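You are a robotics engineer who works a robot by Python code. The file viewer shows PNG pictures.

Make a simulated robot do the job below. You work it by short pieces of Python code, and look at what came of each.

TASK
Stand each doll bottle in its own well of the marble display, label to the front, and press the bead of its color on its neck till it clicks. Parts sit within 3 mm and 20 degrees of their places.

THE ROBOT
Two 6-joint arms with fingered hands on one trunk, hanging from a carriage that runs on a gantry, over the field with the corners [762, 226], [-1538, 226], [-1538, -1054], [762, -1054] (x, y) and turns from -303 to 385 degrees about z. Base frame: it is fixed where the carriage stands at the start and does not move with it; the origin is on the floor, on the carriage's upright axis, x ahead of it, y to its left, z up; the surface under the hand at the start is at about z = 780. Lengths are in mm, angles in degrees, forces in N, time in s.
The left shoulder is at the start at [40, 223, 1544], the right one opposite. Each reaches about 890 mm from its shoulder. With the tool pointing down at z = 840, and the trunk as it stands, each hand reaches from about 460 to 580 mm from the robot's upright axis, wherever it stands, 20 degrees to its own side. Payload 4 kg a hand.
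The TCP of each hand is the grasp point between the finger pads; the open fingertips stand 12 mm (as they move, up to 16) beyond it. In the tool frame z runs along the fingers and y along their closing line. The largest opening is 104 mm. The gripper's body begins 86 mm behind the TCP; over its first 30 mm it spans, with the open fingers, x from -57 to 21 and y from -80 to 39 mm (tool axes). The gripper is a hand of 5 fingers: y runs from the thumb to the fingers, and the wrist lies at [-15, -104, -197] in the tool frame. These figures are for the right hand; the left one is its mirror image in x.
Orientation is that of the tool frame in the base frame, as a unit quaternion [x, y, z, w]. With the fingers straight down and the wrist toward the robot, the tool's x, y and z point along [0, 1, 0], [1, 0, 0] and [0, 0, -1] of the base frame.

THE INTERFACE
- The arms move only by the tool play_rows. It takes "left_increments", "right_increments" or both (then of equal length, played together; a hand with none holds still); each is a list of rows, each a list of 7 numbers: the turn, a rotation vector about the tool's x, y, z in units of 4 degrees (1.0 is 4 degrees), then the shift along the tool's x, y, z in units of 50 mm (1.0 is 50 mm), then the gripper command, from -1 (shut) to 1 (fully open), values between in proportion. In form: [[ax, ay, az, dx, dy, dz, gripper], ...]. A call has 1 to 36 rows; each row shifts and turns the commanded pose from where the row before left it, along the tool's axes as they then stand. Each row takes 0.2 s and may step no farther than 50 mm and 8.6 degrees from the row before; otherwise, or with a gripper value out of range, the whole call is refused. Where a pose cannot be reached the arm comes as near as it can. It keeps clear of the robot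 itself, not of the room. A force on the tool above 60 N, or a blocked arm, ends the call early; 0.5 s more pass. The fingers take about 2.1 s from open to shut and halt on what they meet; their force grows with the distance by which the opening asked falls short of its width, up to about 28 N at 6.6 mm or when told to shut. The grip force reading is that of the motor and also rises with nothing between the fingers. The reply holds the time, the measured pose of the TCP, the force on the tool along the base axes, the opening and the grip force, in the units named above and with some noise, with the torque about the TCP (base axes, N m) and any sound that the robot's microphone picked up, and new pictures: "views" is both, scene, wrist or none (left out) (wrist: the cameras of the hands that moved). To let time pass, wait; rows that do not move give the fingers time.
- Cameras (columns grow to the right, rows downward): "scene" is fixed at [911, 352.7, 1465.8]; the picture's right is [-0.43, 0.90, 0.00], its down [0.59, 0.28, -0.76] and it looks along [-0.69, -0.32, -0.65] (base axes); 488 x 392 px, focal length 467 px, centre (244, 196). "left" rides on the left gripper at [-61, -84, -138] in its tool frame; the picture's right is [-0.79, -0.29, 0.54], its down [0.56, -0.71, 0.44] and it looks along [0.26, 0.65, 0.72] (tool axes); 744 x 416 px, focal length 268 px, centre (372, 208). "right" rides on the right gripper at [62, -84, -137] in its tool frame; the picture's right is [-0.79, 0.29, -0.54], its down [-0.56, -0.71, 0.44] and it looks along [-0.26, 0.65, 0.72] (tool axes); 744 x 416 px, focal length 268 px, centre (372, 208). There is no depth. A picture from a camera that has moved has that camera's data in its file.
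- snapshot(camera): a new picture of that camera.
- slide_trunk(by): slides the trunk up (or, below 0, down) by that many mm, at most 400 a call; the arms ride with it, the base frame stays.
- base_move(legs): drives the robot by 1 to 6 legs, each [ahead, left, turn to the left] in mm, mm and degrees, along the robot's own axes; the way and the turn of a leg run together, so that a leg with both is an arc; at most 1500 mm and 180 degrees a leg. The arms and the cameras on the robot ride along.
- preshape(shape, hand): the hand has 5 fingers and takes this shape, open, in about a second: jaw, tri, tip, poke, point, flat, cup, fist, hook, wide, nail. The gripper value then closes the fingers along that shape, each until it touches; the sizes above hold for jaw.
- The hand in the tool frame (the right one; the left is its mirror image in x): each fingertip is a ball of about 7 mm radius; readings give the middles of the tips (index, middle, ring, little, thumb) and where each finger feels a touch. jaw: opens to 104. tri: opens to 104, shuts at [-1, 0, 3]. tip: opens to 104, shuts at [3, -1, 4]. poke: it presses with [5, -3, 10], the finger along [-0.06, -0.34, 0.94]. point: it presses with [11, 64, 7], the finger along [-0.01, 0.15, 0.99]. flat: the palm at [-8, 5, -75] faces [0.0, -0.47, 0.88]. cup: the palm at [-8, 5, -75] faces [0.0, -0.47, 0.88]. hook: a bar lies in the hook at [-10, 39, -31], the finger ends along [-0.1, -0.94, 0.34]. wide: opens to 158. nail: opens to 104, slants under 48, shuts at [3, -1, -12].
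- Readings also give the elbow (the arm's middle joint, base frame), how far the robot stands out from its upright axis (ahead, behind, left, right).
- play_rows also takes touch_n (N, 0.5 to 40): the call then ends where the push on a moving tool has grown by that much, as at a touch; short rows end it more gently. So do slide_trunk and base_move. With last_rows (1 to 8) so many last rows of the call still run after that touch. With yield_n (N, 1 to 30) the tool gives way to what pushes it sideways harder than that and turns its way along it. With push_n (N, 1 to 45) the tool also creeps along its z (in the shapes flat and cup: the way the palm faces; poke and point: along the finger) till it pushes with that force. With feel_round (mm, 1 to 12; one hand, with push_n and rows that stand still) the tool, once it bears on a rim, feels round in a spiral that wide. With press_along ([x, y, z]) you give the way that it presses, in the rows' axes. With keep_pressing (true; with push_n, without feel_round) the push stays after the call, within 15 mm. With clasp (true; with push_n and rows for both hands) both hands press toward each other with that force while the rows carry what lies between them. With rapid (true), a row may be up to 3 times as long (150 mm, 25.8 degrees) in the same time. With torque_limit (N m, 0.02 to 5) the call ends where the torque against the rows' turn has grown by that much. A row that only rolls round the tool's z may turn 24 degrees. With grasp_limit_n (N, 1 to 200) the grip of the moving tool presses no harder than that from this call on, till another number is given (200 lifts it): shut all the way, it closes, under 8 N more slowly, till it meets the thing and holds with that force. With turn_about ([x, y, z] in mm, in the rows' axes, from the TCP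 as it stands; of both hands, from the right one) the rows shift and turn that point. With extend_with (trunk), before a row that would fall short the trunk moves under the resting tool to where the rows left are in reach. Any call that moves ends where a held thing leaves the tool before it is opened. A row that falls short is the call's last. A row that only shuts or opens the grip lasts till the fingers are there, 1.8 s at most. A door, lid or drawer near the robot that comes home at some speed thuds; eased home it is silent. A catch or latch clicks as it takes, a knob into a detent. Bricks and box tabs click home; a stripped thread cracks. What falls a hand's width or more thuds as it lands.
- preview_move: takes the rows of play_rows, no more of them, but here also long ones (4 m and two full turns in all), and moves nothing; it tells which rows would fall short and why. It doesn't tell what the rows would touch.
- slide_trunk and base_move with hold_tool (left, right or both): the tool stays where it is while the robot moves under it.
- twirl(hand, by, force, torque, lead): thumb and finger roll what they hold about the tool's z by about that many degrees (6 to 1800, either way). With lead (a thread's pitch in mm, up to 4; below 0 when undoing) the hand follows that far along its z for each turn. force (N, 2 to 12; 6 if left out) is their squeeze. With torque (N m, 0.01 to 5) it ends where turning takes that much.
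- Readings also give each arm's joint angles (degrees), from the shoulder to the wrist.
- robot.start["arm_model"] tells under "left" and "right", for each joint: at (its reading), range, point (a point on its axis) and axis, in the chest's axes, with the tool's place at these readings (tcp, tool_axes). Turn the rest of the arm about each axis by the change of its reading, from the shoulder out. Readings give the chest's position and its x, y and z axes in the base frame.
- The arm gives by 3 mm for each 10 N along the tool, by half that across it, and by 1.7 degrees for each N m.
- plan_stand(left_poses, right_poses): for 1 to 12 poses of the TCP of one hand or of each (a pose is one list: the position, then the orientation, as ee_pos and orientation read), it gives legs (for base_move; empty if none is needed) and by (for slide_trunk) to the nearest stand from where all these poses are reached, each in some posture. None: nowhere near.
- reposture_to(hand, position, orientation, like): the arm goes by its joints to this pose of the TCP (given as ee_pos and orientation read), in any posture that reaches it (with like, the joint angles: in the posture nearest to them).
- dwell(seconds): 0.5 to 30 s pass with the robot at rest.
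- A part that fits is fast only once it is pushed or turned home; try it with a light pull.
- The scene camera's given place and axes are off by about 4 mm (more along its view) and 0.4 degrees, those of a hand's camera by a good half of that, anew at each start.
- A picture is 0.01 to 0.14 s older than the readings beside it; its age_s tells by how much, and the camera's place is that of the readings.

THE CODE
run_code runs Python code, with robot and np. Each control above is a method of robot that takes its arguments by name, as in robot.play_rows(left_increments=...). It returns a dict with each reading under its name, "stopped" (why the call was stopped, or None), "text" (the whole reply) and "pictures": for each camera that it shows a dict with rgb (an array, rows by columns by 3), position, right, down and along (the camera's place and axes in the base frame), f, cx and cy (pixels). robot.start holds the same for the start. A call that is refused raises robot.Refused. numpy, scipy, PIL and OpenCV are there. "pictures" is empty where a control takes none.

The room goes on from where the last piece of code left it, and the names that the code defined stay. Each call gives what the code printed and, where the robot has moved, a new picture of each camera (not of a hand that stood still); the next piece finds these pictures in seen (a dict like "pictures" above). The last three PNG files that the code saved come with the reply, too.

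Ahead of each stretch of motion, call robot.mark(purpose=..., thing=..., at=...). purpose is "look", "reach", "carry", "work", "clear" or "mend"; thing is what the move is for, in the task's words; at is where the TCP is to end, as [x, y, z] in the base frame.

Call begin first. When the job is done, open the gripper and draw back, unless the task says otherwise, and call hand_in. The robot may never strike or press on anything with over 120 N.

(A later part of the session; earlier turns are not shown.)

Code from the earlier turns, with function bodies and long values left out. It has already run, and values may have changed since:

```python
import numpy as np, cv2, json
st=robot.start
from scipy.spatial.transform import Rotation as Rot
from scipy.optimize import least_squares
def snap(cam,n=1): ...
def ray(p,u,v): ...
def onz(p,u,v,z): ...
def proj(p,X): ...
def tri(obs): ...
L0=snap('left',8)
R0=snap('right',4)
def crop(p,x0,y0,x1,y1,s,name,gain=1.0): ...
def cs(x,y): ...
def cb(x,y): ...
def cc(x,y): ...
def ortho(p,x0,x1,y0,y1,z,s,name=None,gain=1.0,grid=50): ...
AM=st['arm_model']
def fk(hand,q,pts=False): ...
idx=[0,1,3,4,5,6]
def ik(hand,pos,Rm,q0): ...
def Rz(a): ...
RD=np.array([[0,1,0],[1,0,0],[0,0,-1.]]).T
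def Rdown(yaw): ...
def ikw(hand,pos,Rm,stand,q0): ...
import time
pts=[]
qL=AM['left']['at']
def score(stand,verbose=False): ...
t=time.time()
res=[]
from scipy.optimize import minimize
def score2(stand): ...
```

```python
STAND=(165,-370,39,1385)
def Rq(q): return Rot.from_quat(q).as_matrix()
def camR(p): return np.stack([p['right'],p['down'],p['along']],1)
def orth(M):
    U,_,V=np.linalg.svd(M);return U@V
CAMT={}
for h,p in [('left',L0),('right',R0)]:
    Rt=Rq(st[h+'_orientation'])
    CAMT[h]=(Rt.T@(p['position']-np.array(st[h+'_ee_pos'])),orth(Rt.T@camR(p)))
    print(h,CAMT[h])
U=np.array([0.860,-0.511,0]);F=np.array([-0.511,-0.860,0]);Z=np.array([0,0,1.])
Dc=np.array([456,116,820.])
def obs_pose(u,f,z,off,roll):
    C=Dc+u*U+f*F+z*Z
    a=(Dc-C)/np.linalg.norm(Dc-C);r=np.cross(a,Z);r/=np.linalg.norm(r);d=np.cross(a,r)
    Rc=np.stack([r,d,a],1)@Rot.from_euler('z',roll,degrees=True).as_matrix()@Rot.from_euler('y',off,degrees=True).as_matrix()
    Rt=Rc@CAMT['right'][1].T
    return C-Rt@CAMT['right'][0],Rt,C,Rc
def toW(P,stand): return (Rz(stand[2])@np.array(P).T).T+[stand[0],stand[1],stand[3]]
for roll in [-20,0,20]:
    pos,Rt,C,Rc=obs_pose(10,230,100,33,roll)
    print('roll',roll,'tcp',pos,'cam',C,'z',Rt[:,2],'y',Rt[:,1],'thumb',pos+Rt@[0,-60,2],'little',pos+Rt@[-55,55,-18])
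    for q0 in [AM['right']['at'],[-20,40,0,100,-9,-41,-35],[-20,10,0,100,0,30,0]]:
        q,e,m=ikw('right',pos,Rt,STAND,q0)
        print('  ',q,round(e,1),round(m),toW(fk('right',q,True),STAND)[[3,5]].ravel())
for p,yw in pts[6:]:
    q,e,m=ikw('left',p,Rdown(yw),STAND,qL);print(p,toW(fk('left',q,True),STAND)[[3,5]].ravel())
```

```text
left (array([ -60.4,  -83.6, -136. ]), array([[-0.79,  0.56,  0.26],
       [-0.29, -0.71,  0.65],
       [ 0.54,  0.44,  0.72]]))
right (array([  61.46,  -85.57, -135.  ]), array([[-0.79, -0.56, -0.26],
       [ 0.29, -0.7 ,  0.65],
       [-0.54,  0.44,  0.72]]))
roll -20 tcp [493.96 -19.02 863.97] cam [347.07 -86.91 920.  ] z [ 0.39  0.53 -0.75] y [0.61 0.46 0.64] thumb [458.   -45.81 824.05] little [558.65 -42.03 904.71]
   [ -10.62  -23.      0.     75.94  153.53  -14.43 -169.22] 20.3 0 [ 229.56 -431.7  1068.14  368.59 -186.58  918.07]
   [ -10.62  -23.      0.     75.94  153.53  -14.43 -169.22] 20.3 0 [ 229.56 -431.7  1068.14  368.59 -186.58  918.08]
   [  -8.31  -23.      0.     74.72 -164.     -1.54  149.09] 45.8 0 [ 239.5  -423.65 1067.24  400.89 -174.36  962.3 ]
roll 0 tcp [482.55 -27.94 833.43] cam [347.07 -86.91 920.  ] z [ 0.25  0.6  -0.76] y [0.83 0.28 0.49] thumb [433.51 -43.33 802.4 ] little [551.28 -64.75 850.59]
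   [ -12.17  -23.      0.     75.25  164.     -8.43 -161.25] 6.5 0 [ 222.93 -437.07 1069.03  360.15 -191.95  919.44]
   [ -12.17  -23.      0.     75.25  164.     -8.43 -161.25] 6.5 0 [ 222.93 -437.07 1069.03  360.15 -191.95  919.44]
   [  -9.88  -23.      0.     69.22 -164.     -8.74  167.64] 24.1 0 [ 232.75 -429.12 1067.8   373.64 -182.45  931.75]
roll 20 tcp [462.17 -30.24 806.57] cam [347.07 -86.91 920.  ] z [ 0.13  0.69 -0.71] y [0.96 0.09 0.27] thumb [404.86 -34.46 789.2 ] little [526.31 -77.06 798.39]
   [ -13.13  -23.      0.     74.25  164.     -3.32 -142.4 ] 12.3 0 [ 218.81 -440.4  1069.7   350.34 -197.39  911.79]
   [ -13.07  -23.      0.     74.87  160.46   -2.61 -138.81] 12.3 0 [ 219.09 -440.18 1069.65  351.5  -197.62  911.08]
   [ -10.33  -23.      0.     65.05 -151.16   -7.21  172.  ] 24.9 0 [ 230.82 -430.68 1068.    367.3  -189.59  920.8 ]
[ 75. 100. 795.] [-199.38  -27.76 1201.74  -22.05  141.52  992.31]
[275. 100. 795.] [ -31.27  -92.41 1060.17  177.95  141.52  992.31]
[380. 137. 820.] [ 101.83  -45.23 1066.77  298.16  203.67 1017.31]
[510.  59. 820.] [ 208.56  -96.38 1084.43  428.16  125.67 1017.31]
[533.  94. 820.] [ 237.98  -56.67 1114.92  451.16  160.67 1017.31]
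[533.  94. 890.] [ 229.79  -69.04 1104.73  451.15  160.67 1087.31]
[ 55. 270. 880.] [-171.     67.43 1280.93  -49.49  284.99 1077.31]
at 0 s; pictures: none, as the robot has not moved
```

```python
def rscore(stand,u,roll,z=100,verbose=False):
    pos,Rt,C,Rc=obs_pose(u,230,z,33,roll)
    best=-999
    for q0 in [AM['right']['at'],[-20,10,0,90,-20,-20,0]]:
        q,e,m=ikw('right',pos,Rt,stand,q0)
        if verbose: print('  R',pos,q,round(e,1),round(m))
        best=max(best,m-e)
    return best
def tot(v):
    u=np.clip(v[4],-10,50);roll=np.clip(v[5],-35,5)
    return min(score2(v[:4]),rscore(v[:4],u,roll)+7)
for s0 in [(190,-400,48,1360,30,-10),(120,-380,40,1400,30,-10)]:
    s0=np.array(s0,float)
    r=minimize(lambda s:-tot(s),s0,method='Nelder-Mead',options=dict(maxfev=220,initial_simplex=np.vstack([s0,s0+np.diag([40,-40,8,40,20,10])])))
    print(r.x,-r.fun)
    score(r.x[:4],True);rscore(r.x[:4],np.clip(r.x[4],-10,50),np.clip(r.x[5],-35,5),verbose=True)
```

```text
[ 195.27 -373.54   49.22 1344.89   34.43    4.84] 8.395699929294345
[ 55. 270. 808.] -35 [  19.92   41.11    0.     53.05   73.77  -93.4  -109.52] 0.0 22
[ 55. 270. 808.] 30 [-14.11  50.04   0.    88.56  68.86 -41.24 -30.65] 0.0 52
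[295. 270. 808.] -35 [  43.27   17.04    0.     34.91   49.15  -86.77 -102.82] 0.0 28
[295. 270. 808.] 30 [ 14.21  14.78   0.    79.34  29.43 -59.81 -25.54] 0.0 38
[ 80. 212. 808.] -35 [  3.62  43.18   0.    76.93  80.35 -87.19 -96.08] 0.0 28
[ 80. 212. 808.] 30 [-23.16  47.79   0.   100.81  55.63 -38.3  -17.12] 0.0 43
[ 75. 100. 795.] -15 [-28.92  51.86   0.   106.11  82.69 -52.32 -68.62] 0.0 37
[275. 100. 795.] -15 [ -1.46  13.39   0.   100.15  46.09 -80.56 -62.15] 0.0 34
[380. 137. 820.] -31 [ 20.6    3.39   0.    78.65  39.71 -91.99 -77.18] 0.0 23
[510.  59. 820.] -31 [ 26.23 -14.6    0.    67.48  22.58 -84.37 -75.07] 0.0 8
[533.  94. 820.] -31 [ 35.69 -12.28   0.    52.58  25.93 -78.87 -76.74] 0.0 11
[533.  94. 890.] -31 [ 34.25 -13.91   0.    67.52  23.79 -90.94 -70.56] 0.0 9
[ 55. 270. 880.] 0 [ -8.41  61.24   0.    87.44  94.63 -59.81 -63.21] 0.0 55
  R [492.71 -27.83 826.88] [ -18.94  -21.55    0.     92.45  162.56    2.63 -152.61] 0.0 1
  R [492.71 -27.83 826.88] [ -18.94  -21.55    0.     92.45  162.56    2.63 -152.61] 0.0 1
[ 150.98 -365.9    44.46 1356.34   21.94   17.96] 9.959408320585823
[ 55. 270. 808.] -35 [  11.81   43.28    0.     60.41   79.4   -87.7  -103.62] 0.0 27
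[ 55. 270. 808.] 30 [-19.13  49.28   0.    91.46  62.43 -36.34 -21.64] 0.0 47
[295. 270. 808.] -35 [ 40.75  18.06   0.    36.86  50.97 -83.95 -99.67] 0.0 31
[295. 270. 808.] 30 [ 13.02  14.55   0.    78.35  26.6  -56.64 -20.93] 0.0 38
[ 80. 212. 808.] -35 [ -1.73  44.26   0.    80.67  82.29 -80.94 -91.9 ] 0.0 34
[ 80. 212. 808.] 30 [-25.91  44.84   0.   102.06  47.28 -36.17  -9.08] 0.0 40
[ 75. 100. 795.] -15 [-31.07  48.31   0.   107.89  76.9  -49.25 -63.22] 0.0 35
[275. 100. 795.] -15 [ -1.93  11.82   0.    98.69  43.39 -76.82 -59.55] 0.0 35
[380. 137. 820.] -31 [ 20.78   3.8    0.    76.16  39.42 -87.5  -74.92] 0.0 27
[510.  59. 820.] -31 [ 29.03 -13.04   0.    61.26  23.69 -78.43 -72.61] 0.0 10
[533.  94. 820.] -31 [ 39.65 -10.61   0.    43.89  27.68 -72.04 -75.49] 0.0 12
[533.  94. 890.] -31 [ 36.56 -12.09   0.    61.82  24.72 -85.24 -68.42] 0.0 11
[ 55. 270. 880.] 0 [-16.94  64.8    0.    92.04  96.52 -49.68 -58.44] 0.0 49
  R [485.38 -28.46 826.38] [ -14.51  -20.04    0.     87.62  160.96    2.7  -149.88] 0.0 3
  R [485.38 -28.46 826.38] [ -14.51  -20.04    0.     87.62  160.96    2.7  -149.88] 0.0 3
at 0 s; pictures: none, as the robot has not moved
```

```python
def rodr(a,t):
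    K=np.array([[0,-a[2],a[1]],[a[2],0,-a[0]],[-a[1],a[0],0]]);return np.eye(3)+np.sin(t)*K+(1-np.cos(t))*K@K
MOD={h:(np.array(AM[h]['axis'],float)[idx],np.array(AM[h]['point'],float)[idx],np.array(AM[h]['at'],float)[idx],np.array(AM[h]['tcp'],float),np.array(AM[h]['tool_axes'],float).T,np.array(AM[h]['range'],float)[idx]) for h in ['left','right']}
def ik(hand,pos,Rm,q0):
    ax,pt,at,tcp,T,rg=MOD[hand];x=np.array(q0,float)[idx]
    for it in range(25):
        R=np.eye(3);t=np.zeros(3);A=[];P=[]
        for i in range(6):
            A.append(R@ax[i]);P.append(R@pt[i]+t)
            Ri=rodr(ax[i],np.radians(x[i]-at[i]));t=t+R@(pt[i]-Ri@pt[i]);R=R@Ri
        p=R@tcp+t;A=np.array(A);P=np.array(P)
        E=Rm@(R@T).T
        e=np.r_[pos-p,200*cv2.Rodrigues(E)[0].ravel()]
        if np.linalg.norm(e)<.1: break
        J=np.vstack([np.cross(A,p-P).T,200*A.T])
        d=np.degrees(np.linalg.solve(J.T@J+25*np.eye(6),J.T@e))
        x=x+d*min(1,35/np.abs(d).max())
    x=(x+180)%360-180
    q=np.zeros(7);q[idx]=x
    return q,np.linalg.norm(e),np.min(np.minimum(x-rg[:,0],rg[:,1]-x))
pts=[(np.array([55,270,808.]),-30),(np.array([295,270,808.]),-30),(np.array([55,270,880.]),25),(np.array([75,100,795.]),-15),(np.array([380,137,860.]),-40),(np.array([510,59,820.]),-25),(np.array([533,94,830.]),-38),(np.array([533,94,880.]),-31)]
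qL0=[10,20,0,80,45,-70,-65]
def score2(stand):
    ms=[]
    for p,yw in pts:
        q,e,m=ikw('left',p,Rdown(yw),stand,qL0)
        ms.append(min(m,(-q[5]-5),q[3]-22)-e)
    return min(ms)
HP=np.array([[0,-60,2],[11,58,3],[-31,59,0],[-55,55,-18],[0,0,0],[-57,-80,-86]])
def rscore(stand,u,f,z,roll,verbose=False):
    pos,Rt,C,Rc=obs_pose(u,f,z,33,roll)
    best=-999
    for q0 in [[-10,-10,0,80,150,30,-150],[-20,0,0,90,-20,-30,20],[-20,0,0,90,20,30,-20]]:
        q,e,m=ikw('right',pos,Rt,stand,q0)
        if verbose: print('  R',pos,q,round(e,1),round(m))
        best=max(best,m-e)
    H=pos+HP@Rt.T
    clr=min((H[:,2].min()-812),((H-Dc)@F).min()-105,(265-np.linalg.norm([u,f,z])),35-np.degrees(np.arctan2(z,np.hypot(u,f))),(50-u))
    if verbose: print(H,clr)
    return best+min(clr,0)
def tot(v): return min(score2(v[:4]),rscore(v[:4],*v[4:])+6)
t=time.time()
for s0 in [(150,-400,45,1380,30,220,130,0),(200,-430,58,1380,30,220,130,-20),(60,-350,35,1420,30,220,130,10)]:
    s0=np.array(s0,float)
    r=minimize(lambda s:-tot(s),s0,method='Nelder-Mead',options=dict(maxfev=500,initial_simplex=np.vstack([s0,s0+np.diag([-40,-40,8,40,20,10,15,15])])))
    print(r.x,-r.fun,time.time()-t)
    for p,yw in pts: print(p,yw,*ikw('left',p,Rdown(yw),r.x[:4],qL0))
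    rscore(r.x[:4],*r.x[4:],verbose=True)
```

```text
[ 100.72 -304.26   36.84 1409.14    3.49  217.97  150.61   30.06] 8.861157406896567 7.048771858215332
[ 55. 270. 808.] -30 [ -9.91  45.5    0.    75.58  88.03 -67.   -92.73] 0.0028305012868228762 47.9967563794947
[295. 270. 808.] -30 [ 22.69  18.84   0.    56.56  54.99 -75.03 -85.33] 0.012900071648559611 39.97160742553304
[ 55. 270. 880.] 25 [-41.74  57.41   0.   106.25  40.68 -21.45   9.95] 0.004757752042619382 24.264069475866904
[ 75. 100. 795.] -15 [-36.27  33.66   0.   107.85  62.82 -45.   -60.8 ] 0.004368395624904621 29.733467552306763
[380. 137. 860.] -40 [ 16.13   2.32   0.    80.65  38.22 -87.84 -75.7 ] 0.01919688512826929 25.31798069337293
[510.  59. 820.] -25 [ 24.76 -14.13   0.    57.24  20.2  -63.34 -64.2 ] 0.006526186145280495 8.867683593041846
[533.  94. 830.] -38 [ 42.36 -10.05   0.    30.88  30.48 -62.7  -80.54] 0.01978072898269372 12.950421633527355
[533.  94. 880.] -31 [ 32.67 -12.09   0.    56.6   23.33 -73.05 -66.39] 0.011012494012650868 10.914232573631182
  R [438.47 -40.46 829.2 ] [ -16.87  -20.14    0.     89.42  161.14   20.37 -131.5 ] 0.0 3
  R [438.47 -40.46 829.2 ] [-16.22 -30.11   0.    72.89 -78.57 -10.28  99.74] 0.0 -7
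  R [438.47 -40.46 829.2 ] [-16.23 -30.11   0.    72.9  -78.55 -10.27  99.7 ] 0.0 -7
[[ 378.57  -39.06  825.44]
 [ 496.31  -30.09  835.58]
 [ 498.04  -65.3   812.53]
 [ 493.95  -95.28  812.13]
 [ 438.47  -40.46  829.2 ]
 [ 356.99 -137.69  860.06]] 0.033072096433699016
[ 178.28 -298.9    44.37 1456.32    0.64  223.4   143.11   27.58] 7.167420625166754 14.322368621826172
[ 55. 270. 808.] -30 [   3.19   37.85    0.     54.96   80.31  -75.09 -110.25] 0.0231701299508641 39.908474665978105
[295. 270. 808.] -30 [  27.7    15.73    0.     40.38   54.    -72.16 -100.37] 0.006802207741442985 38.38422815965643
[ 55. 270. 880.] 25 [-31.27  49.96   0.    96.81  64.53 -28.12 -26.33] 0.00013353443957304462 34.72784489136927
[ 75. 100. 795.] -15 [-31.01  32.11   0.    95.17  72.2  -49.   -80.32] 0.00782683233177536 34.98810252309181
[380. 137. 860.] -40 [ 12.73   0.38   0.    76.85  37.27 -86.33 -85.81] 0.04595744973396631 23.38009898848128
[510.  59. 820.] -25 [ 18.96 -15.82   0.    56.53  21.11 -61.79 -73.92] 0.010848319887167593 7.178356725345026
[533.  94. 830.] -38 [ 36.11 -12.48   0.    32.    29.32 -62.15 -88.2 ] 0.014466915106127702 10.517106147715396
[533.  94. 880.] -31 [ 25.64 -14.85   0.    58.5   22.26 -72.73 -74.78] 0.0077244902467985205 8.151554787671728
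  R [439.63 -40.99 826.68] [-23.5  -24.11   0.    87.28 119.79  11.56 -91.55] 0.0 -1
  R [439.63 -40.99 826.68] [ -21.3   -21.52    0.     67.2  -137.95  -15.67  170.52] 0.0 1
  R [439.63 -40.99 826.68] [-23.36 -37.58   0.    85.37  33.8    0.01 -18.3 ] 86.0 -15
[[ 379.98  -40.17  820.03]
 [ 496.98  -30.08  836.  ]
 [ 500.21  -64.99  812.64]
 [ 496.48  -95.01  811.69]
 [ 439.63  -40.99  826.68]
 [ 357.83 -139.44  852.39]] -0.3067666746033524
[  84.56 -371.24   31.02 1445.23   21.61  224.07  137.08   21.13] -12.723591124328198 26.131128072738647
[ 55. 270. 808.] -30 [  11.31   42.47    0.     36.     86.97  -73.16 -114.44] 0.09119659835389765 34.00102162602943
[295. 270. 808.] -30 [ 24.8   24.43   0.    46.72  61.84 -73.32 -91.2 ] 37.32470743461165 41.6780986098514
[ 55. 270. 880.] 25 [-34.04  56.13   0.    91.15  64.14 -19.92 -12.02] 0.001096474308001028 31.958442973886036
[ 75. 100. 795.] -15 [-30.19  38.03   0.    92.29  77.46 -40.74 -70.67] 0.021250377221182382 35.81260756103697
[380. 137. 860.] -40 [ 23.27  12.76   0.    61.49  48.52 -78.57 -82.4 ] 0.006833654168789122 35.75931385849728
[510.  59. 820.] -25 [ 37.93  -2.6    0.    30.92  35.99 -51.65 -73.32] 0.010020208581634549 20.404713557685454
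[533.  94. 830.] -38 [ 31.87  -0.59   0.    50.49  32.54 -68.54 -74.27] 35.019039150036164 22.40949306303881
[533.  94. 880.] -31 [ 46.92  -0.51   0.    26.24  37.48 -59.62 -77.27] 0.05368009922892101 22.49032299934143
  R [463.56 -40.16 829.2 ] [   2.64  -19.41    0.     57.53  163.64    4.08 -142.74] 0.0 0
  R [463.56 -40.16 829.2 ] [  2.29 -33.78   0.    55.69   5.74  -3.85   4.06] 76.4 -11
  R [463.56 -40.16 829.2 ] [  2.07 -33.74   0.    59.06  17.87  -4.75  -8.59] 71.1 -11
[[ 405.38  -48.6   817.03]
 [ 517.44  -20.45  843.44]
 [ 528.13  -54.84  821.6 ]
 [ 529.08  -85.09  821.26]
 [ 463.56  -40.16  829.2 ]
 [ 395.45 -149.52  850.32]] -19.04913605924915
at 0 s; pictures: none, as the robot has not moved
```

```python
def ikw(hand,pos,Rm,stand,q0):
    x,y,h,cz=stand
    return ik(hand,Rz(-h)@(np.array(pos)-[x,y,cz]),Rz(-h)@Rm,q0)
qL0=[-5,20,0,85,40,-60,-50]
def rscore(stand,u,f,z,roll,verbose=False):
    pos,Rt,C,Rc=obs_pose(u,f,z,33,roll)
    best=-999
    for q0 in [[-10,-10,0,80,120,30,-120],[-10,0,0,80,-50,-30,50]]:
        q,e,m=ikw('right',pos,Rt,stand,q0)
        if verbose: print('  R',pos,q,round(e,1),round(m))
        best=max(best,m-e)
    H=pos+HP@Rt.T
    clr=min((H[:,2].min()-812),((H-Dc)@F).min()-105,(260-np.linalg.norm([u,f,z])),31-np.degrees(np.arctan2(z,np.hypot(u,f))),(50-u))
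    if verbose: print(H,clr)
    return best+min(clr,0)
t=time.time()
for s0 in [(0,-200,20,1400,20,225,120,0),(-20,-100,5,1420,20,225,120,-10),(0,-30,-10,1420,20,225,120,0)]:
    s0=np.array(s0,float)
    r=minimize(lambda s:-tot(s),s0,method='Nelder-Mead',options=dict(maxfev=450,initial_simplex=np.vstack([s0,s0+np.diag([-40,-40,8,-40,20,10,-15,15])])))
    print(r.x,-r.fun,time.time()-t)
    for p,yw in pts: print(p,yw,*ikw('left',p,Rdown(yw),r.x[:4],qL0))
    rscore(r.x[:4],*r.x[4:],verbose=True)
```

```text
[  -1.69 -217.64   21.06 1412.71   -2.59  228.77  133.11   26.25] 10.54673230552832 3.6484029293060303
[ 55. 270. 808.] -30 [-36.3   50.21   0.    98.23  88.06 -38.51 -72.44] 0.01441760804269538 29.70259536346518
[295. 270. 808.] -30 [  5.94  21.86   0.    77.4   55.04 -65.35 -64.79] 0.0010558609637860165 44.85898569669635
[ 55. 270. 880.] 25 [-55.38  46.59   0.   112.86  -8.42 -23.2   57.55] 0.07064442640792727 10.617376731936247
[ 75. 100. 795.] -15 [-43.47  15.01   0.   114.51  38.72 -40.44 -45.68] 0.0002669181264756993 22.525835390495075
[380. 137. 860.] -40 [ 10.38   2.45   0.    87.16  34.88 -79.46 -62.05] 0.0572941981251802 25.45255966354378
[510.  59. 820.] -25 [ 26.25 -12.43   0.    53.83  16.53 -53.73 -49.89] 0.01929040114791191 10.566676923367794
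[533.  94. 830.] -38 [ 41.21  -7.28   0.    32.58  29.94 -55.27 -68.54] 0.027586240373483763 15.715214905013937
[533.  94. 880.] -31 [ 32.34  -9.3    0.    56.48  21.18 -65.02 -53.7 ] 0.030429988015545556 13.69882718920573
  R [439.42 -40.62 821.56] [  -5.98  -13.72    0.     65.73 -127.84    8.82  155.62] 0.0 9
  R [439.42 -40.62 821.56] [ -6.38 -26.57   0.    76.36   2.3  -16.45  14.01] 0.0 -4
[[ 380.07  -39.46  812.62]
 [ 496.37  -30.11  833.39]
 [ 500.46  -64.39  809.27]
 [ 496.72  -94.37  807.38]
 [ 439.42  -40.62  821.56]
 [ 356.53 -139.5   841.44]] -4.688893050009483
[ -91.5   -96.32    5.82 1403.26   20.8   218.05  158.54   23.61] 10.674973119102466 7.328851699829102
[ 55. 270. 808.] -30 [-48.93  35.57   0.   114.42  50.54 -29.29 -38.32] 0.004454521666662388 17.06841820870963
[295. 270. 808.] -30 [ -5.42  19.11   0.    92.33  43.25 -57.54 -42.81] 5.178520021414082e-05 42.11166969739611
[ 55. 270. 880.] 25 [-55.28  16.17   0.   124.75 -18.02 -38.69  46.28] 0.0003833261326725509 10.723951654023097
[ 75. 100. 795.] -15 [-44.79 -12.23   0.   116.75  15.53 -40.23 -41.09] 0.025153953878958524 10.767472525584793
[380. 137. 860.] -40 [  7.75  -1.42   0.    91.29  25.39 -73.23 -47.72] 0.09675497701315164 21.582669348754223
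[510.  59. 820.] -25 [ 30.03 -12.29   0.    47.77   8.01 -45.3  -31.73] 0.03350266421888158 10.708475783321347
[533.  94. 830.] -38 [ 41.73  -6.34   0.    32.7   25.13 -48.18 -53.3 ] 0.01970423436815776 16.655452276313298
[533.  94. 880.] -31 [ 33.84  -8.42   0.    54.62  15.04 -58.14 -38.52] 0.033164429205719194 14.579586320511908
  R [458.19 -44.56 841.62] [  12.59   -5.69    0.     56.79 -133.09   32.81  154.38] 0.0 17
  R [458.19 -44.56 841.62] [ 11.62 -17.44   0.    71.11  20.73 -41.18  -6.39] 0.0 6
[[ 399.15  -52.09  833.8 ]
 [ 513.34  -25.53  851.13]
 [ 521.75  -61.36  830.65]
 [ 521.98  -91.6   831.98]
 [ 458.19  -44.56  841.62]
 [ 389.15 -150.7   873.4 ]] -12.585953518934701
[ -70.45  -64.44    0.59 1461.58  -29.28  228.97  132.11    7.32] 8.787803640519423 11.681476593017578
[ 55. 270. 808.] -30 [-49.18  24.84   0.   105.39  54.2  -24.21 -50.73] 0.005751915581481983 16.819395244394286
[295. 270. 808.] -30 [-12.02  17.71   0.    87.83  43.56 -46.11 -44.31] 0.00012302107567163098 40.70914723354616
[ 55. 270. 880.] 25 [-57.21   7.59   0.   111.11 -35.32 -25.66  60.34] 0.0002118161879198617 8.788015456707342
[ 75. 100. 795.] -15 [-45.43 -13.85   0.   103.86  16.52 -25.35 -41.34] 5.931896134724681e-05 9.154092337465528
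[380. 137. 860.] -40 [  0.7   -0.44   0.    88.79  25.79 -62.35 -47.24] 0.014882558319317042 22.5555635831154
[510.  59. 820.] -25 [ 26.22 -10.39   0.    42.69   8.3  -35.24 -29.15] 0.05581322510421626 12.612645752894082
[533.  94. 830.] -38 [ 36.54  -4.39   0.    30.81  28.1  -40.18 -54.2 ] 0.021963107640495624 18.613457031602508
[533.  94. 880.] -31 [ 26.9   -6.5    0.    55.31  15.47 -50.74 -36.75] 0.009708785044725068 16.50332137508468
  R [443.65 -40.28 843.44] [  7.56 -14.24   0.    42.36 -73.48  19.15  77.03] 0.0 9
  R [443.65 -40.28 843.44] [  5.45 -17.12   0.    65.57  47.08 -23.31 -42.87] 0.1 6
[[ 388.17  -44.5   820.91]
 [ 495.76  -24.29  866.3 ]
 [ 506.56  -61.42  849.61]
 [ 504.3   -91.52  851.74]
 [ 443.65  -40.28  843.44]
 [ 361.48 -140.5   859.18]] -5.966038226857336
at 0 s; pictures: none, as the robot has not moved
```

```python
STAND=(-65,-130,10,1405)
for p,yw in pts: print(p,yw,*ikw('left',p,Rdown(yw),STAND,qL0))
for a in [(15,228,120,10),(15,228,120,0),(0,228,120,10)]:
    print(a);rscore(STAND,*a,verbose=True)
```

```text
[ 55. 270. 808.] -30 [-48.01  41.92   0.   111.7   61.5  -28.25 -46.24] 0.012063937260728111 17.985764270409845
[295. 270. 808.] -30 [ -3.79  20.54   0.    90.11  47.28 -59.24 -48.24] 0.063495799303654 43.53506523717306
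[ 55. 270. 880.] 25 [-56.87  26.25   0.   122.38 -16.46 -34.87  52.3 ] 0.0006101202454617022 9.127860252633667
[ 75. 100. 795.] -15 [-45.54  -4.84   0.   117.29  21.53 -40.67 -41.98] 0.009836205788169567 18.160559632298146
[380. 137. 860.] -40 [  7.41  -0.41   0.    91.71  28.08 -75.21 -51.47] 0.08470779472519384 22.588539559629254
[510.  59. 820.] -25 [ 27.56 -12.7    0.    51.89  10.1  -48.44 -36.85] 0.021895454137708943 10.304636663219014
[533.  94. 830.] -38 [ 39.19  -6.86   0.    37.17  25.59 -51.89 -56.46] 0.006406266371566327 16.13763470688218
[533.  94. 880.] -31 [ 32.18  -8.95   0.    57.37  16.46 -60.82 -42.55] 0.023265303311452247 14.053600530397972
(15, 228, 120, 10)
  R [473.87 -34.87 831.5 ] [  9.31  -9.94   0.    48.96 -92.4   22.87 103.35] 0.0 13
  R [473.87 -34.87 831.5 ] [  7.66 -15.61   0.    71.09  41.6  -29.88 -31.63] 0.0 7
[[ 419.47  -47.3   809.36]
 [ 522.97  -11.45  854.63]
 [ 539.55  -45.31  835.86]
 [ 542.46  -75.43  836.4 ]
 [ 473.87  -34.87  831.5 ]
 [ 410.15 -148.27  842.71]] -29.609561057711304
(15, 228, 120, 0)
  R [483.49 -31.74 845.11] [ 10.   -10.3    0.    49.66 -89.7   24.58  91.77] 0.0 13
  R [483.49 -31.74 845.11] [  8.24 -15.36   0.    72.48  45.72 -30.96 -43.71] 0.0 8
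[[ 433.82  -50.17  816.88]
 [ 526.94   -2.77  872.8 ]
 [ 548.51  -36.22  859.02]
 [ 553.6   -65.89  862.21]
 [ 483.49  -31.74  845.11]
 [ 427.61 -149.22  856.18]] -39.1047630767718
(0, 228, 120, 10)
  R [464.13 -35.38 831.41] [  6.09 -11.59   0.    52.57 -91.93  19.1  103.11] 0.0 11
  R [464.13 -35.38 831.41] [  4.66 -17.77   0.    73.58  36.74 -26.63 -27.98] 0.0 5
[[ 409.02  -44.23  809.31]
 [ 514.67  -15.22  854.5 ]
 [ 528.99  -50.1   835.75]
 [ 529.92  -80.35  836.31]
 [ 464.13  -35.38  831.41]
 [ 393.11 -144.34  842.73]] -22.133266030209867
at 0 s; pictures: none, as the robot has not moved
```

```python
OBS=(15,232,122,22)
rscore(STAND,*OBS,verbose=True)
opos,oR,oC,oRc=obs_pose(OBS[0],OBS[1],OBS[2],33,OBS[3])
pv=dict(position=oC,right=oRc[:,0],down=oRc[:,1],along=oRc[:,2],f=268.5,cx=372,cy=208)
print(proj(pv,np.array([[380,137,803],[510,59,803],[401,172,823],[533,94,823],[401,172,870],[380,137,860],[533,94,870],[273,211,820]])))
def show(r,h='left'):
    print('t',r['clock'],'stop',r['stopped'],'|',h,r[h+'_ee_pos'],r[h+'_orientation'],'F',r[h+'_contact_force'],'w',r[h+'_grip_width'],'g',r[h+'_grasp_force'],'q',r[h+'_joint angles'])
robot.mark(purpose='reach',thing='doll bottles in the tray',at=[150,300,1053])
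r=robot.base_move(legs=[[-64,-130,10]])
print(r['text'])
```

```text
R [457.79 -39.81 818.95] [  7.45  -9.08   0.    50.27 -99.41  21.97 121.45] 0.0 14
  R [457.79 -39.81 818.95] [  5.99 -16.06   0.    71.1   35.95 -29.98 -16.41] 0.0 7
[[ 399.55  -45.16  805.39]
 [ 512.13  -23.17  835.21]
 [ 521.87  -56.52  811.4 ]
 [ 521.66  -86.71  809.16]
 [ 457.79  -39.81  818.95]
 [ 385.16 -147.5   832.09]] -13.99516463295187
[[  85.61  281.86]
 [ 298.44  205.36]
 [  76.87  228.02]
 [ 280.23  169.43]
 [  28.55  170.32]
 [  20.18  213.27]
 [ 268.73  122.22]
 [-325.7   383.61]]
clock: 1.6
left_ee_pos: [163.1, 298.3, 1052.6]
left_orientation: [0.643, 0.766, 0.0, 0.0]
left_contact_force: [0.1, -0.7, 0.2]
left_torque: [0.01, 0.03, -0.02]
left_grip_width: 103.8
left_grasp_force: 0.1
left_shape: jaw
left_fingertips: [[-11.4, 58.3, 2.8], [9.3, 58.8, 3.3], [30.9, 59.0, -0.1], [54.7, 55.0, -17.8], [0.1, -59.2, 2.7]]
left_joint angles: [-44.4, 41.7, 0.0, 124.2, 8.7, -41.0, 34.7]
left_elbow: [-243.9, 288.9, 1339.9]
right_ee_pos: [556.3, 0.6, 981.5]
right_orientation: [0.643, 0.766, -0.001, 0.0]
right_contact_force: [0.0, 0.6, 0.0]
right_torque: [-0.01, -0.01, -0.01]
right_grip_width: 103.7
right_grasp_force: 0.1
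right_shape: jaw
right_fingertips: [[11.1, 58.3, 3.0], [-9.6, 60.0, 4.0], [-31.8, 59.4, -0.1], [-56.0, 54.7, -17.9], [-0.4, -58.7, 2.7]]
right_joint angles: [34.2, -17.2, 0.0, 41.2, 153.4, 41.4, -160.3]
right_elbow: [214.4, -211.7, 1287.4]
trunk travel left (down, up): [-797.0, 3.0]
robot x, y, heading: [-58.0, -132.6, 10.1]
stands out: [698.0, 194.0, 530.0, 292.0]
chest position: [-52.4, -133.2, 1543.6]
chest axes: [[0.9851, 0.1718, 0.0], [-0.1718, 0.9851, -0.0001], [0.0, 0.0001, 1.0]]
at 2 s; pictures: scene, right, left
```

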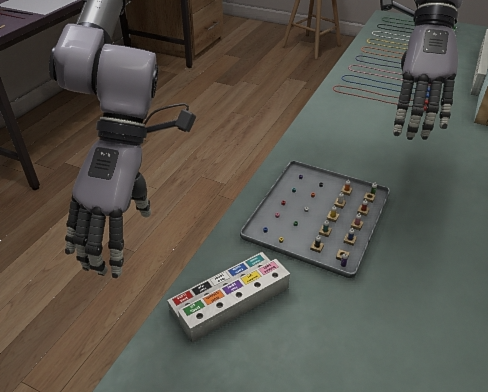

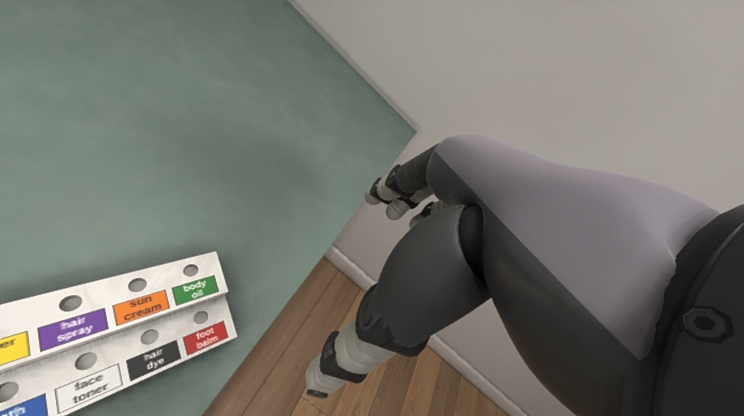

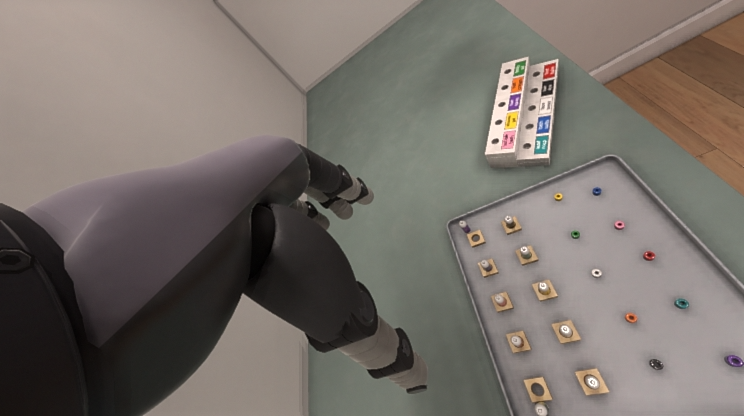

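```python
L1=snap('left',6);R1=snap('right',6);S1=snap('scene',6)
print(L1['position'],R1['position'],seen['left']['position'],r['pictures'] .keys())
STAND=(-52.4,-133.2,9.9,1403.6)
qR,e,m=ikw('right',opos,oR,STAND,[6,-16,0,71,36,-30,-16]);print(qR,e,m)
tp=opos+[0,0,140]
robot.mark(purpose='look',thing='marble display (idle hand parked out of the way, its camera on the wells)',at=opos.tolist())
r=robot.reposture_to(hand='right',position=tp.tolist(),orientation=Rot.from_matrix(oR).as_quat().tolist(),like=qR.tolist())
print(r['text'])
crop(L1,440,140,744,416,4,'a.png');
```

```text
[  91.1  223.3 1189.4] [ 461.3   45.5 1117.1] [  91.1  223.3 1189.4] dict_keys(['scene'])
[  3.87 -17.26   0.    73.47  34.67 -30.46 -16.49] 0.0008417426767696459 5.743745554889074
Traceback (most recent call last):
  File "code13", line 8, in <module>
    r=robot.reposture_to(hand='right',position=tp.tolist(),orientation=Rot.from_matrix(oR).as_quat().tolist(),like=qR.tolist())
Refused: it found no way there; nothing moved
at 2 s; pictures: scene
```

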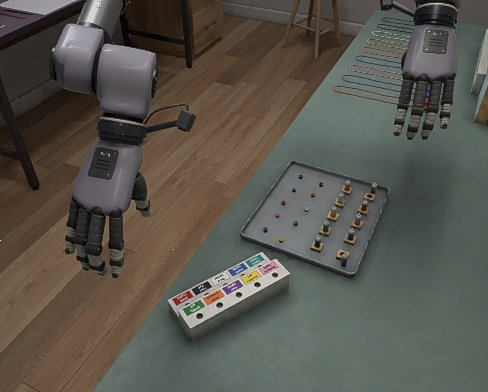

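```python
ST0=(-52.4,-133.2,9.9,1543.6)
qa=np.array([34.2,-17.2,0,41.2,153.4,41.4,-160.3])
qR2,e,m=ikw('right',opos,oR,STAND,[7,-9,0,50,-99,22,121]);print(qR2,e,m)
for qb in [qR,qR2]:
    for s in np.linspace(0,1,9):
        q=qa+(qb-qa)*s
        print(q,toW(fk('right',q)[0],ST0))
def rows_between(p0,R0_,p1,R1_,n,g):
    rows=[];Rc=R0_
    rv=Rot.from_matrix(R0_.T@R1_).as_rotvec()
    for i in range(n):
        d=Rc.T@(p1-p0)/n
        rows.append([*(np.degrees(rv)/n/4),*(d/50),g]);Rc=Rc@Rot.from_rotvec(rv/n).as_matrix()
    return [[float(x) for x in r] for r in rows]
p0=np.array(r['right_ee_pos']);Ra=Rq(r['right_orientation'])
pr=robot.preview_move(right_increments=rows_between(p0,Ra,tp,oR,8,1));print(pr)
```

```text
[   5.23   -9.7     0.     53.13 -101.86   22.08  123.26] 0.0010503786242852832 13.295306681349416
[  34.2  -17.2    0.    41.2  153.4   41.4 -160.3] [556.04   0.54 980.87]
[  30.41  -17.21    0.     45.23  138.56   32.42 -142.32] [582.82 -17.57 981.18]
[  26.62  -17.21    0.     49.27  123.72   23.43 -124.35] [599.54 -27.3  990.49]
[  22.83  -17.22    0.     53.3   108.88   14.45 -106.37] [ 603.21  -28.41 1002.5 ]
[ 19.04 -17.23   0.    57.34  94.04   5.47 -88.39] [ 592.95  -23.37 1010.86]
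[ 15.24 -17.24   0.    61.37  79.19  -3.51 -70.42] [ 570.06  -16.84 1010.92]
[ 11.45 -17.24   0.    65.41  64.35 -12.5  -52.44] [ 537.44  -14.39 1000.97]
[  7.66 -17.25   0.    69.44  49.51 -21.48 -34.46] [498.81 -20.97 982.39]
[  3.87 -17.26   0.    73.47  34.67 -30.46 -16.49] [457.78 -39.81 958.93]
[  34.2  -17.2    0.    41.2  153.4   41.4 -160.3] [556.04   0.54 980.87]
[  30.58  -16.26    0.     42.69  121.49   38.98 -124.86] [583.13 -83.95 953.91]
[ 26.96 -15.33   0.    44.18  89.59  36.57 -89.41] [ 612.23 -149.35  967.  ]
[ 23.34 -14.39   0.    45.68  57.68  34.15 -53.97] [ 631.5  -178.27 1004.49]
[ 19.71 -13.45   0.    47.17  25.77  31.74 -18.52] [ 631.5  -168.03 1042.39]
[ 16.09 -12.52   0.    48.66  -6.14  29.32  16.92] [ 609.02 -131.34 1060.41]
[ 12.47 -11.58   0.    50.15 -38.04  26.91  52.37] [ 567.54  -87.69 1049.96]
[  8.85 -10.64   0.    51.64 -69.95  24.49  87.81] [ 514.47  -53.81 1013.4 ]
[   5.23   -9.7     0.     53.13 -101.86   22.08  123.26] [457.8  -39.81 958.96]
{'stopped': None, 'text': "right hand would fall short: row 1, 2, 3, 4, 5, 6, 7, 8 (row 1: the arm would meet the robot's body; short by 14.0 mm and 5.0 degrees; another posture of the arm reaches the last pose; with extend_with the robot looks for a place from which the rows are in reach)\nright fingertips at the last pose, as now bent (base frame): [[512.0, -23.0, 975.0], [517.0, -38.0, 961.0], [521.0, -57.0, 951.0], [521.0, -87.0, 949.0], [400.0, -45.0, 945.0]]", 'right hand would fall short': "row 1, 2, 3, 4, 5, 6, 7, 8 (row 1: the arm would meet the robot's body; short by 14.0 mm and 5.0 degrees; another posture of the arm reaches the last pose; with extend_with the robot looks for a place from which the rows are in reach)", 'right fingertips at the last pose, as now bent (base frame)':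 [[512.0, -23.0, 975.0], [517.0, -38.0, 961.0], [521.0, -57.0, 951.0], [521.0, -87.0, 949.0], [400.0, -45.0, 945.0]], 'pictures': {}}
at 2 s; pictures: scene
```

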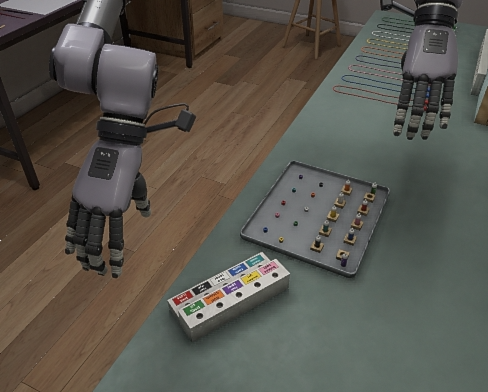

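```python
def Q(R): return Rot.from_matrix(R).as_quat().tolist()
pl=np.array(r['left_ee_pos']);Rl=Rq(r['left_orientation'])
for p,yw in pts+[(np.array([510,59,820.]),-31),(np.array([510,59,860.]),-20),(np.array([70,103,795.]),0),(np.array([275,100,795.]),0)]:
    pr=robot.preview_move(left_increments=rows_between(pl,Rl,p+[0,0,140],Rdown(yw),6,1))
    print(p,yw,pr['text'].split('\n')[0])
print(robot.plan_stand(right_poses=[[*tp.tolist(),*Q(oR)]])['text'])
```

```text
[ 55. 270. 808.] -30 every row is in reach
[295. 270. 808.] -30 every row is in reach
[ 55. 270. 880.] 25 every row is in reach
[ 75. 100. 795.] -15 every row is in reach
[380. 137. 860.] -40 every row is in reach
[510.  59. 820.] -25 every row is in reach
[533.  94. 830.] -38 every row is in reach
[533.  94. 880.] -31 every row is in reach
[510.  59. 820.] -31 every row is in reach
[510.  59. 860.] -20 left hand would fall short: row 5, 6 (row 5: the arm would meet the robot's body; short by 9.0 mm and 1.0 degrees; another posture of the arm reaches the last pose; with extend_with the robot looks for a place from which the rows are in reach)
[ 70. 103. 795.] 0 every row is in reach
[275. 100. 795.] 0 left hand would fall short: row 6 (row 6: the arm would meet the robot's body; short by 24.0 mm and 1.0 degrees; another posture of the arm reaches the last pose; with extend_with the robot looks for a place from which the rows are in reach)
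legs: []
by: -100.0
at 2 s; pictures: scene
```

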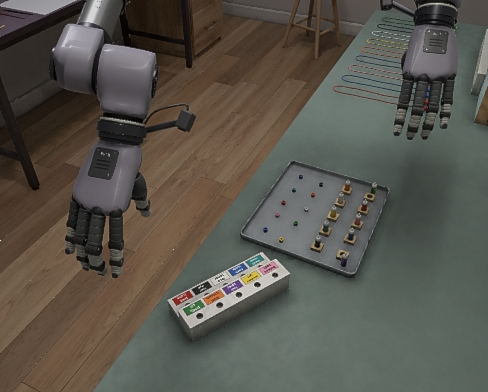

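```python
def okpose(q):
    p,R=fk('left',q);p=toW(p,ST0);R=Rz(ST0[2])@R
    pr=robot.preview_move(left_increments=rows_between(pl,Rl,p,R,5,1))
    return pr['text'].split('\n')[0]
for j1 in [-45,-30,-15,0,10,20,30]:
    lo,hi=-23,6
    for k in range(5):
        mid=(lo+hi)/2
        t_=okpose([j1,mid,0,75,20,-50,-30])
        if t_.startswith('every'): hi=mid
        else: lo=mid
    print(j1,lo,hi)
```

```text
-45 -10.3125 -9.40625
-30 -11.21875 -10.3125
-15 -12.125 -11.21875
0 -12.125 -11.21875
10 -12.125 -11.21875
20 -13.03125 -12.125
30 -14.84375 -13.9375
at 2 s; pictures: scene
```

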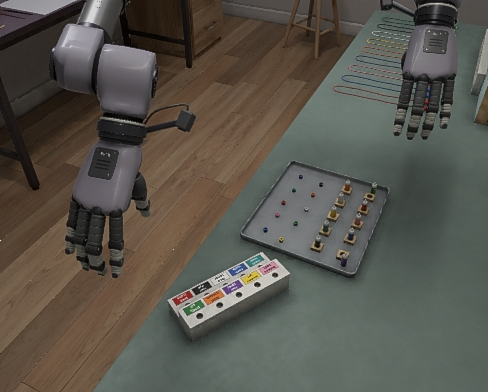

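```python
W0=np.array([[380,137,803],[510,59,803],[401,172,823],[533,94,823],[401,172,862],[380,137,850],[533,94,865],[510,59,850]],float)
def j2lim(j1): return np.interp(j1,[-45,-15,10,20,30,36],[-9.4,-11.2,-11.2,-12.2,-14,-17])
free=np.array([[12,12],[620,12],[620,110],[400,115],[340,180],[325,300],[285,360],[285,404],[12,404]],np.float32)
def obs2(v):
    C=Dc+v[0]*U+v[1]*F+v[2]*Z
    Rt=Rot.from_rotvec(np.radians(v[3:6])).as_matrix()@oR
    return C-Rt@CAMT['right'][0],Rt,C,Rt@CAMT['right'][1]
def ocost(v,stand,q0,verbose=False):
    pos,Rt,C,Rc=obs2(v)
    pv=dict(position=C,right=Rc[:,0],down=Rc[:,1],along=Rc[:,2],f=268.5,cx=372,cy=208)
    uv=proj(pv,W0)
    pen=sum(max(0,-cv2.pointPolygonTest(free,(float(a),float(b)),True)) for a,b in uv)*.2
    q,e,m=ikw('right',pos,Rt,stand,q0)
    pen+=e+max(0,5-m)+3*max(0,j2lim(q[0])+2-q[1])
    H=pos+HP@Rt.T
    dt=np.hypot(np.maximum(-H[:,1],0),np.maximum(H[:,2]-784,0)).min()
    pen+=max(0,32-dt)+max(0,95-((H-Dc)@F).min())
    el=np.degrees(np.arctan2(v[2],np.hypot(v[0],v[1])));az=np.degrees(np.arctan2(v[0],v[1]))
    res=np.mean([np.linalg.norm(proj(pv,w+U)-proj(pv,w))*np.linalg.norm(proj(pv,w+Z)-proj(pv,w)) for w in W0[:4]])**.5
    c=pen+max(0,el-30)*.5+max(0,22-el)+max(0,abs(az)-12)*.5-20*res
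    if verbose: print('pos',pos,'cam',C,'q',q,'pen',round(pen,1),'el',round(el),'az',round(az),'px/mm',round(res,2),'dt',round(dt),'f',((H-Dc)@F).min().round(),'\n',uv.round().tolist())
    return c
for cz in [1400,1360]:
  stand=(-52.4,-133.2,9.9,cz)
  print('CZ',cz)
  for p,yw in pts+[(np.array([510,59,820.]),-31),(np.array([510,59,860.]),-31),(np.array([275,100,795.]),-31),(np.array([70,103,795.]),-31),(np.array([80,212,860.]),0),(np.array([55,270,860.]),0)]:
    q,e,m=ikw('left',p,Rdown(yw),stand,qL0);print('   ',p,yw,q,round(m),round(q[1]-j2lim(q[0]),1))
  for q0 in [qR,qR2]:
    s0=np.array([30,232,122,0,0,0.])
    rr=minimize(ocost,s0,args=(stand,q0),method='Nelder-Mead',options=dict(maxfev=900,initial_simplex=np.vstack([s0,s0+np.diag([30,15,15,10,10,-15])])))
    print(rr.x,rr.fun);ocost(rr.x,stand,q0,True)
```

```text
CZ 1400
    [ 55. 270. 808.] -30 [-51.29  44.62   0.   112.65  62.71 -24.8  -45.68] 15 54.0
    [295. 270. 808.] -30 [ -6.33  22.41   0.    92.88  48.5  -58.74 -47.02] 45 33.6
    [ 55. 270. 880.] 25 [-60.49  29.69   0.   122.28 -20.71 -32.83  59.89] 6 39.1
    [ 75. 100. 795.] -15 [-47.84  -3.61   0.   118.76  22.52 -39.71 -41.71] 18 5.8
    [380. 137. 860.] -40 [  5.29   0.55   0.    95.16  28.83 -76.3  -50.67] 24 11.8
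    [510.  59. 820.] -25 [ 24.25 -12.64   0.    58.18   9.75 -51.52 -36.86] 10 0.3
    [533.  94. 830.] -38 [ 34.29  -6.64   0.    46.74  24.19 -56.33 -54.52] 16 9.5
    [533.  94. 880.] -31 [ 29.23  -8.69   0.    63.19  16.24 -63.72 -42.08] 14 5.2
    [510.  59. 820.] -31 [ 25.8  -11.5    0.    56.82  14.55 -54.09 -44.11] 11 1.7
    [510.  59. 860.] -31 [ 24.08 -12.58   0.    66.56  12.15 -61.89 -41.69] 10 0.4
    [275. 100. 795.] -31 [-13.84  -4.75   0.   102.23  22.5  -61.92 -49.17] 18 6.5
    [ 70. 103. 795.] -31 [-46.34   3.8    0.   119.64  33.73 -47.29 -54.99] 20 13.2
    [ 80. 212. 860.] 0 [-53.63  20.54   0.   125.62   9.92 -33.72   4.43] 12 29.9
    [ 55. 270. 860.] 0 [-60.92  38.54   0.   118.37  -0.01 -18.81  30.23] 5 47.9
[ 29.88 251.21 102.21  18.33  -5.12  -6.93] -29.149678001548253
pos [478.06 -43.27 829.59] cam [ 353.33 -115.31  922.21] q [  5.71  -9.02   0.    66.78  86.98 -25.01 -46.33] pen 0.0 el 22 az 7 px/mm 1.46 dt 45 f 95.0 
 [[77.0, 404.0], [290.0, 267.0], [70.0, 348.0], [268.0, 238.0], [29.0, 307.0], [18.0, 353.0], [249.0, 201.0], [268.0, 223.0]]
[ 27.91 233.72 107.79 -10.43  11.26   7.65] -30.03952967927944
pos [435.01 -60.64 778.48] cam [360.57 -99.26 927.79] q [   8.76   -4.74    0.     54.08 -134.79   34.48  153.66] pen 0.0 el 25 az 7 px/mm 1.5 dt 35 f 113.0 
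 [[80.0, 160.0], [301.0, 113.0], [67.0, 103.0], [285.0, 69.0], [13.0, 41.0], [12.0, 92.0], [273.0, 12.0], [290.0, 53.0]]
CZ 1360
    [ 55. 270. 808.] -30 [-59.55  53.7    0.   119.3   51.9  -17.3  -28.34] 6 63.1
    [295. 270. 808.] -30 [ -8.13  25.45   0.   100.84  48.35 -62.12 -40.75] 43 36.7
    [ 55. 270. 880.] 25 [-67.81  41.2    0.   128.49 -26.95 -37.16  75.9 ] -2 50.6
    [ 75. 100. 795.] -15 [-50.76  -4.6    0.   127.    20.37 -44.93 -39.79] 15 4.8
    [380. 137. 860.] -40 [  5.67   0.55   0.   101.89  28.19 -82.56 -47.23] 24 11.7
    [510.  59. 820.] -25 [ 22.69 -13.8    0.    67.68   7.57 -59.37 -35.15] 9 -1.1
    [533.  94. 830.] -38 [ 31.66  -7.3    0.    58.3   21.43 -64.54 -50.39] 16 7.5
    [533.  94. 880.] -31 [ 28.89  -9.4    0.    70.84  14.66 -70.71 -39.74] 14 4.4
    [510.  59. 820.] -31 [ 24.08 -12.58   0.    66.56  12.15 -61.89 -41.69] 10 0.4
    [510.  59. 860.] -31 [ 23.64 -13.66   0.    74.28  10.32 -68.98 -39.84] 9 -0.8
    [275. 100. 795.] -31 [-14.67  -5.62   0.   110.08  20.63 -68.57 -46.65] 17 5.6
    [ 70. 103. 795.] -31 [-49.35   4.22   0.   127.77  31.3  -51.39 -50.91] 16 13.6
    [ 80. 212. 860.] 0 [-57.92  25.95   0.   132.48   5.75 -35.97  13.33] 8 35.3
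    [ 55. 270. 860.] 0 [-73.45  63.73   0.   115.48 -54.93 -18.51 106.3 ] -7 73.1
[ 31.36 271.98 110.62  15.65 -16.3   -2.91] -28.229265171271564
pos [482.51 -62.09 860.08] cam [ 343.99 -133.93  930.62] q [ -0.08  -9.2    0.    84.2   78.43 -28.52 -43.97] pen 0.0 el 22 az 7 px/mm 1.41 dt 75 f 109.0 
 [[46.0, 404.0], [278.0, 299.0], [56.0, 346.0], [263.0, 267.0], [33.0, 300.0], [12.0, 343.0], [253.0, 230.0], [265.0, 254.0]]
[ 44.22 236.42  97.18  16.11  14.61  -8.49] -28.975230439090886
pos [457.27 -36.84 787.1 ] cam [ 373.22 -109.92  917.18] q [  5.79  -8.51   0.    51.9  -99.39  25.61 144.75] pen 0.0 el 22 az 11 px/mm 1.45 dt 32 f 96.0 
 [[104.0, 350.0], [278.0, 200.0], [78.0, 304.0], [248.0, 171.0], [12.0, 277.0], [19.0, 322.0], [214.0, 132.0], [241.0, 156.0]]
at 2 s; pictures: none, as the robot has not moved
```

```python
sol={}
free=np.array([[22,22],[620,22],[620,110],[400,115],[340,180],[325,300],[285,360],[285,394],[22,394]],np.float32)
for cz in [1420,1435]:
  stand=(-52.4,-133.2,9.9,cz)
  print('CZ',cz)
  for p,yw in pts+[(np.array([510,59,820.]),-31),(np.array([510,59,860.]),-31),(np.array([533,94,835.]),-31),(np.array([275,100,795.]),-31),(np.array([70,103,795.]),-31),(np.array([80,212,860.]),0),(np.array([55,270,860.]),0)]:
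    q,e,m=ikw('left',p,Rdown(yw),stand,qL0);print('   ',p,yw,q,round(m),round(q[1]-j2lim(q[0]),1),round(e))
  s0=np.array([30,250,102,18,-5,-7.])
  rr=minimize(ocost,s0,args=(stand,[5.7,-9,0,67,87,-25,-46]),method='Nelder-Mead',options=dict(maxfev=900,initial_simplex=np.vstack([s0,s0+np.diag([20,15,15,-6,6,-8])])))
  print(rr.x,rr.fun);ocost(rr.x,stand,[5.7,-9,0,67,87,-25,-46],True);sol[cz]=rr.x
```

```text
CZ 1420
    [ 55. 270. 808.] -30 [-47.86  40.98   0.   108.74  65.78 -27.31 -51.96] 18 50.4 0
    [295. 270. 808.] -30 [ -5.15  21.09   0.    88.49  48.93 -56.9  -50.29] 44 32.3 0
    [ 55. 270. 880.] 25 [-57.7   26.13   0.   118.66 -19.32 -30.75  55.41] 8 35.5 0
    [ 75. 100. 795.] -15 [-46.19  -3.17   0.   114.5   23.84 -37.19 -42.95] 20 6.2 0
    [380. 137. 860.] -40 [  5.42   0.56   0.    91.43  29.31 -73.16 -52.48] 24 11.8 0
    [510.  59. 820.] -25 [ 25.68 -12.06   0.    52.35  11.14 -47.17 -38.01] 11 1.2 0
    [533.  94. 830.] -38 [ 36.97  -6.27   0.    38.43  26.48 -51.26 -57.61] 17 10.7 0
    [533.  94. 880.] -31 [ 29.87  -8.34   0.    58.61  17.26 -59.97 -43.47] 15 5.6 0
    [510.  59. 820.] -31 [ 27.35 -10.97   0.    50.76  16.15 -49.73 -45.72] 12 2.6 0
    [510.  59. 860.] -31 [ 24.75 -12.04   0.    62.01  13.25 -58.1  -42.8 ] 11 1.0 0
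    [533.  94. 835.] -31 [ 33.1   -7.5    0.    45.18  20.61 -50.33 -47.69] 15 8.0 0
    [275. 100. 795.] -31 [-13.11  -4.36   0.    98.01  23.59 -58.66 -50.6 ] 19 6.8 0
    [ 70. 103. 795.] -31 [-44.67   3.66   0.   115.42  35.17 -45.27 -57.18] 21 13.1 0
    [ 80. 212. 860.] 0 [-51.63  18.51   0.   121.95  11.67 -32.28   0.78] 14 27.9 0
    [ 55. 270. 860.] 0 [-57.53  34.41   0.   116.1    7.75 -19.51  19.12] 8 43.8 0
[ 27.13 244.26  99.78  18.66   1.34  -9.54] -29.377086476290323
pos [469.49 -37.62 814.13] cam [ 354.51 -107.93  919.78] q [  8.42  -9.2    0.    58.33  88.93 -22.93 -45.29] pen 0.0 el 22 az 6 px/mm 1.47 dt 34 f 95.0 
 [[92.0, 394.0], [290.0, 246.0], [76.0, 341.0], [264.0, 218.0], [24.0, 306.0], [22.0, 352.0], [240.0, 182.0], [263.0, 203.0]]
CZ 1435
    [ 55. 270. 808.] -30 [-45.44  38.58   0.   105.62  67.73 -28.83 -56.25] 21 48.0 0
    [295. 270. 808.] -30 [ -4.14  20.18   0.    85.    49.43 -55.47 -52.85] 43 31.4 0
    [ 55. 270. 880.] 25 [-55.78  23.94   0.   115.78 -18.71 -29.11  52.89] 10 33.3 0
    [ 75. 100. 795.] -15 [-44.88  -2.87   0.   111.24  24.97 -35.33 -44.03] 20 6.5 0
    [380. 137. 860.] -40 [  5.67   0.56   0.    88.47  29.75 -70.8  -53.9 ] 24 11.8 0
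    [510.  59. 820.] -25 [ 27.16 -11.63   0.    47.24  12.45 -43.6  -39.12] 11 1.9 0
    [533.  94. 830.] -38 [ 40.59  -5.93   0.    29.08  29.41 -46.2  -61.26] 17 11.1 0
    [533.  94. 880.] -31 [ 30.62  -8.06   0.    54.72  18.16 -56.98 -44.66] 15 6.2 0
    [510.  59. 820.] -31 [ 28.99 -10.56   0.    45.36  17.69 -46.12 -47.26] 12 3.3 0
    [510.  59. 860.] -31 [ 25.5  -11.64   0.    58.19  14.2  -55.12 -43.76] 11 1.6 0
    [533.  94. 835.] -31 [ 35.23  -7.2    0.    38.76  22.47 -46.35 -49.88] 16 9.4 0
    [275. 100. 795.] -31 [-12.42  -4.07   0.    94.71  24.5  -56.24 -51.78] 19 7.1 0
    [ 70. 103. 795.] -31 [-43.35   3.57   0.   112.17  36.36 -43.77 -58.92] 23 13.1 0
    [ 80. 212. 860.] 0 [-50.16  17.2    0.   119.11  12.93 -31.11  -1.76] 16 26.6 0
    [ 55. 270. 860.] 0 [-55.24  31.93   0.   113.99  12.15 -19.71  12.62] 11 41.3 0
[-39.98 243.19 102.06  11.16 -18.41 -13.11] -30.770498698239823
pos [447.34 -31.98 850.16] cam [297.35 -72.71 922.06] q [   1.7    -9.17    0.     59.46  136.59  -24.45 -107.17] pen 0.0 el 22 az -9 px/mm 1.54 dt 41 f 107.0 
 [[72.0, 390.0], [300.0, 278.0], [63.0, 332.0], [276.0, 250.0], [39.0, 279.0], [39.0, 320.0], [268.0, 212.0], [291.0, 232.0]]
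at 2 s; pictures: none, as the robot has not moved
```

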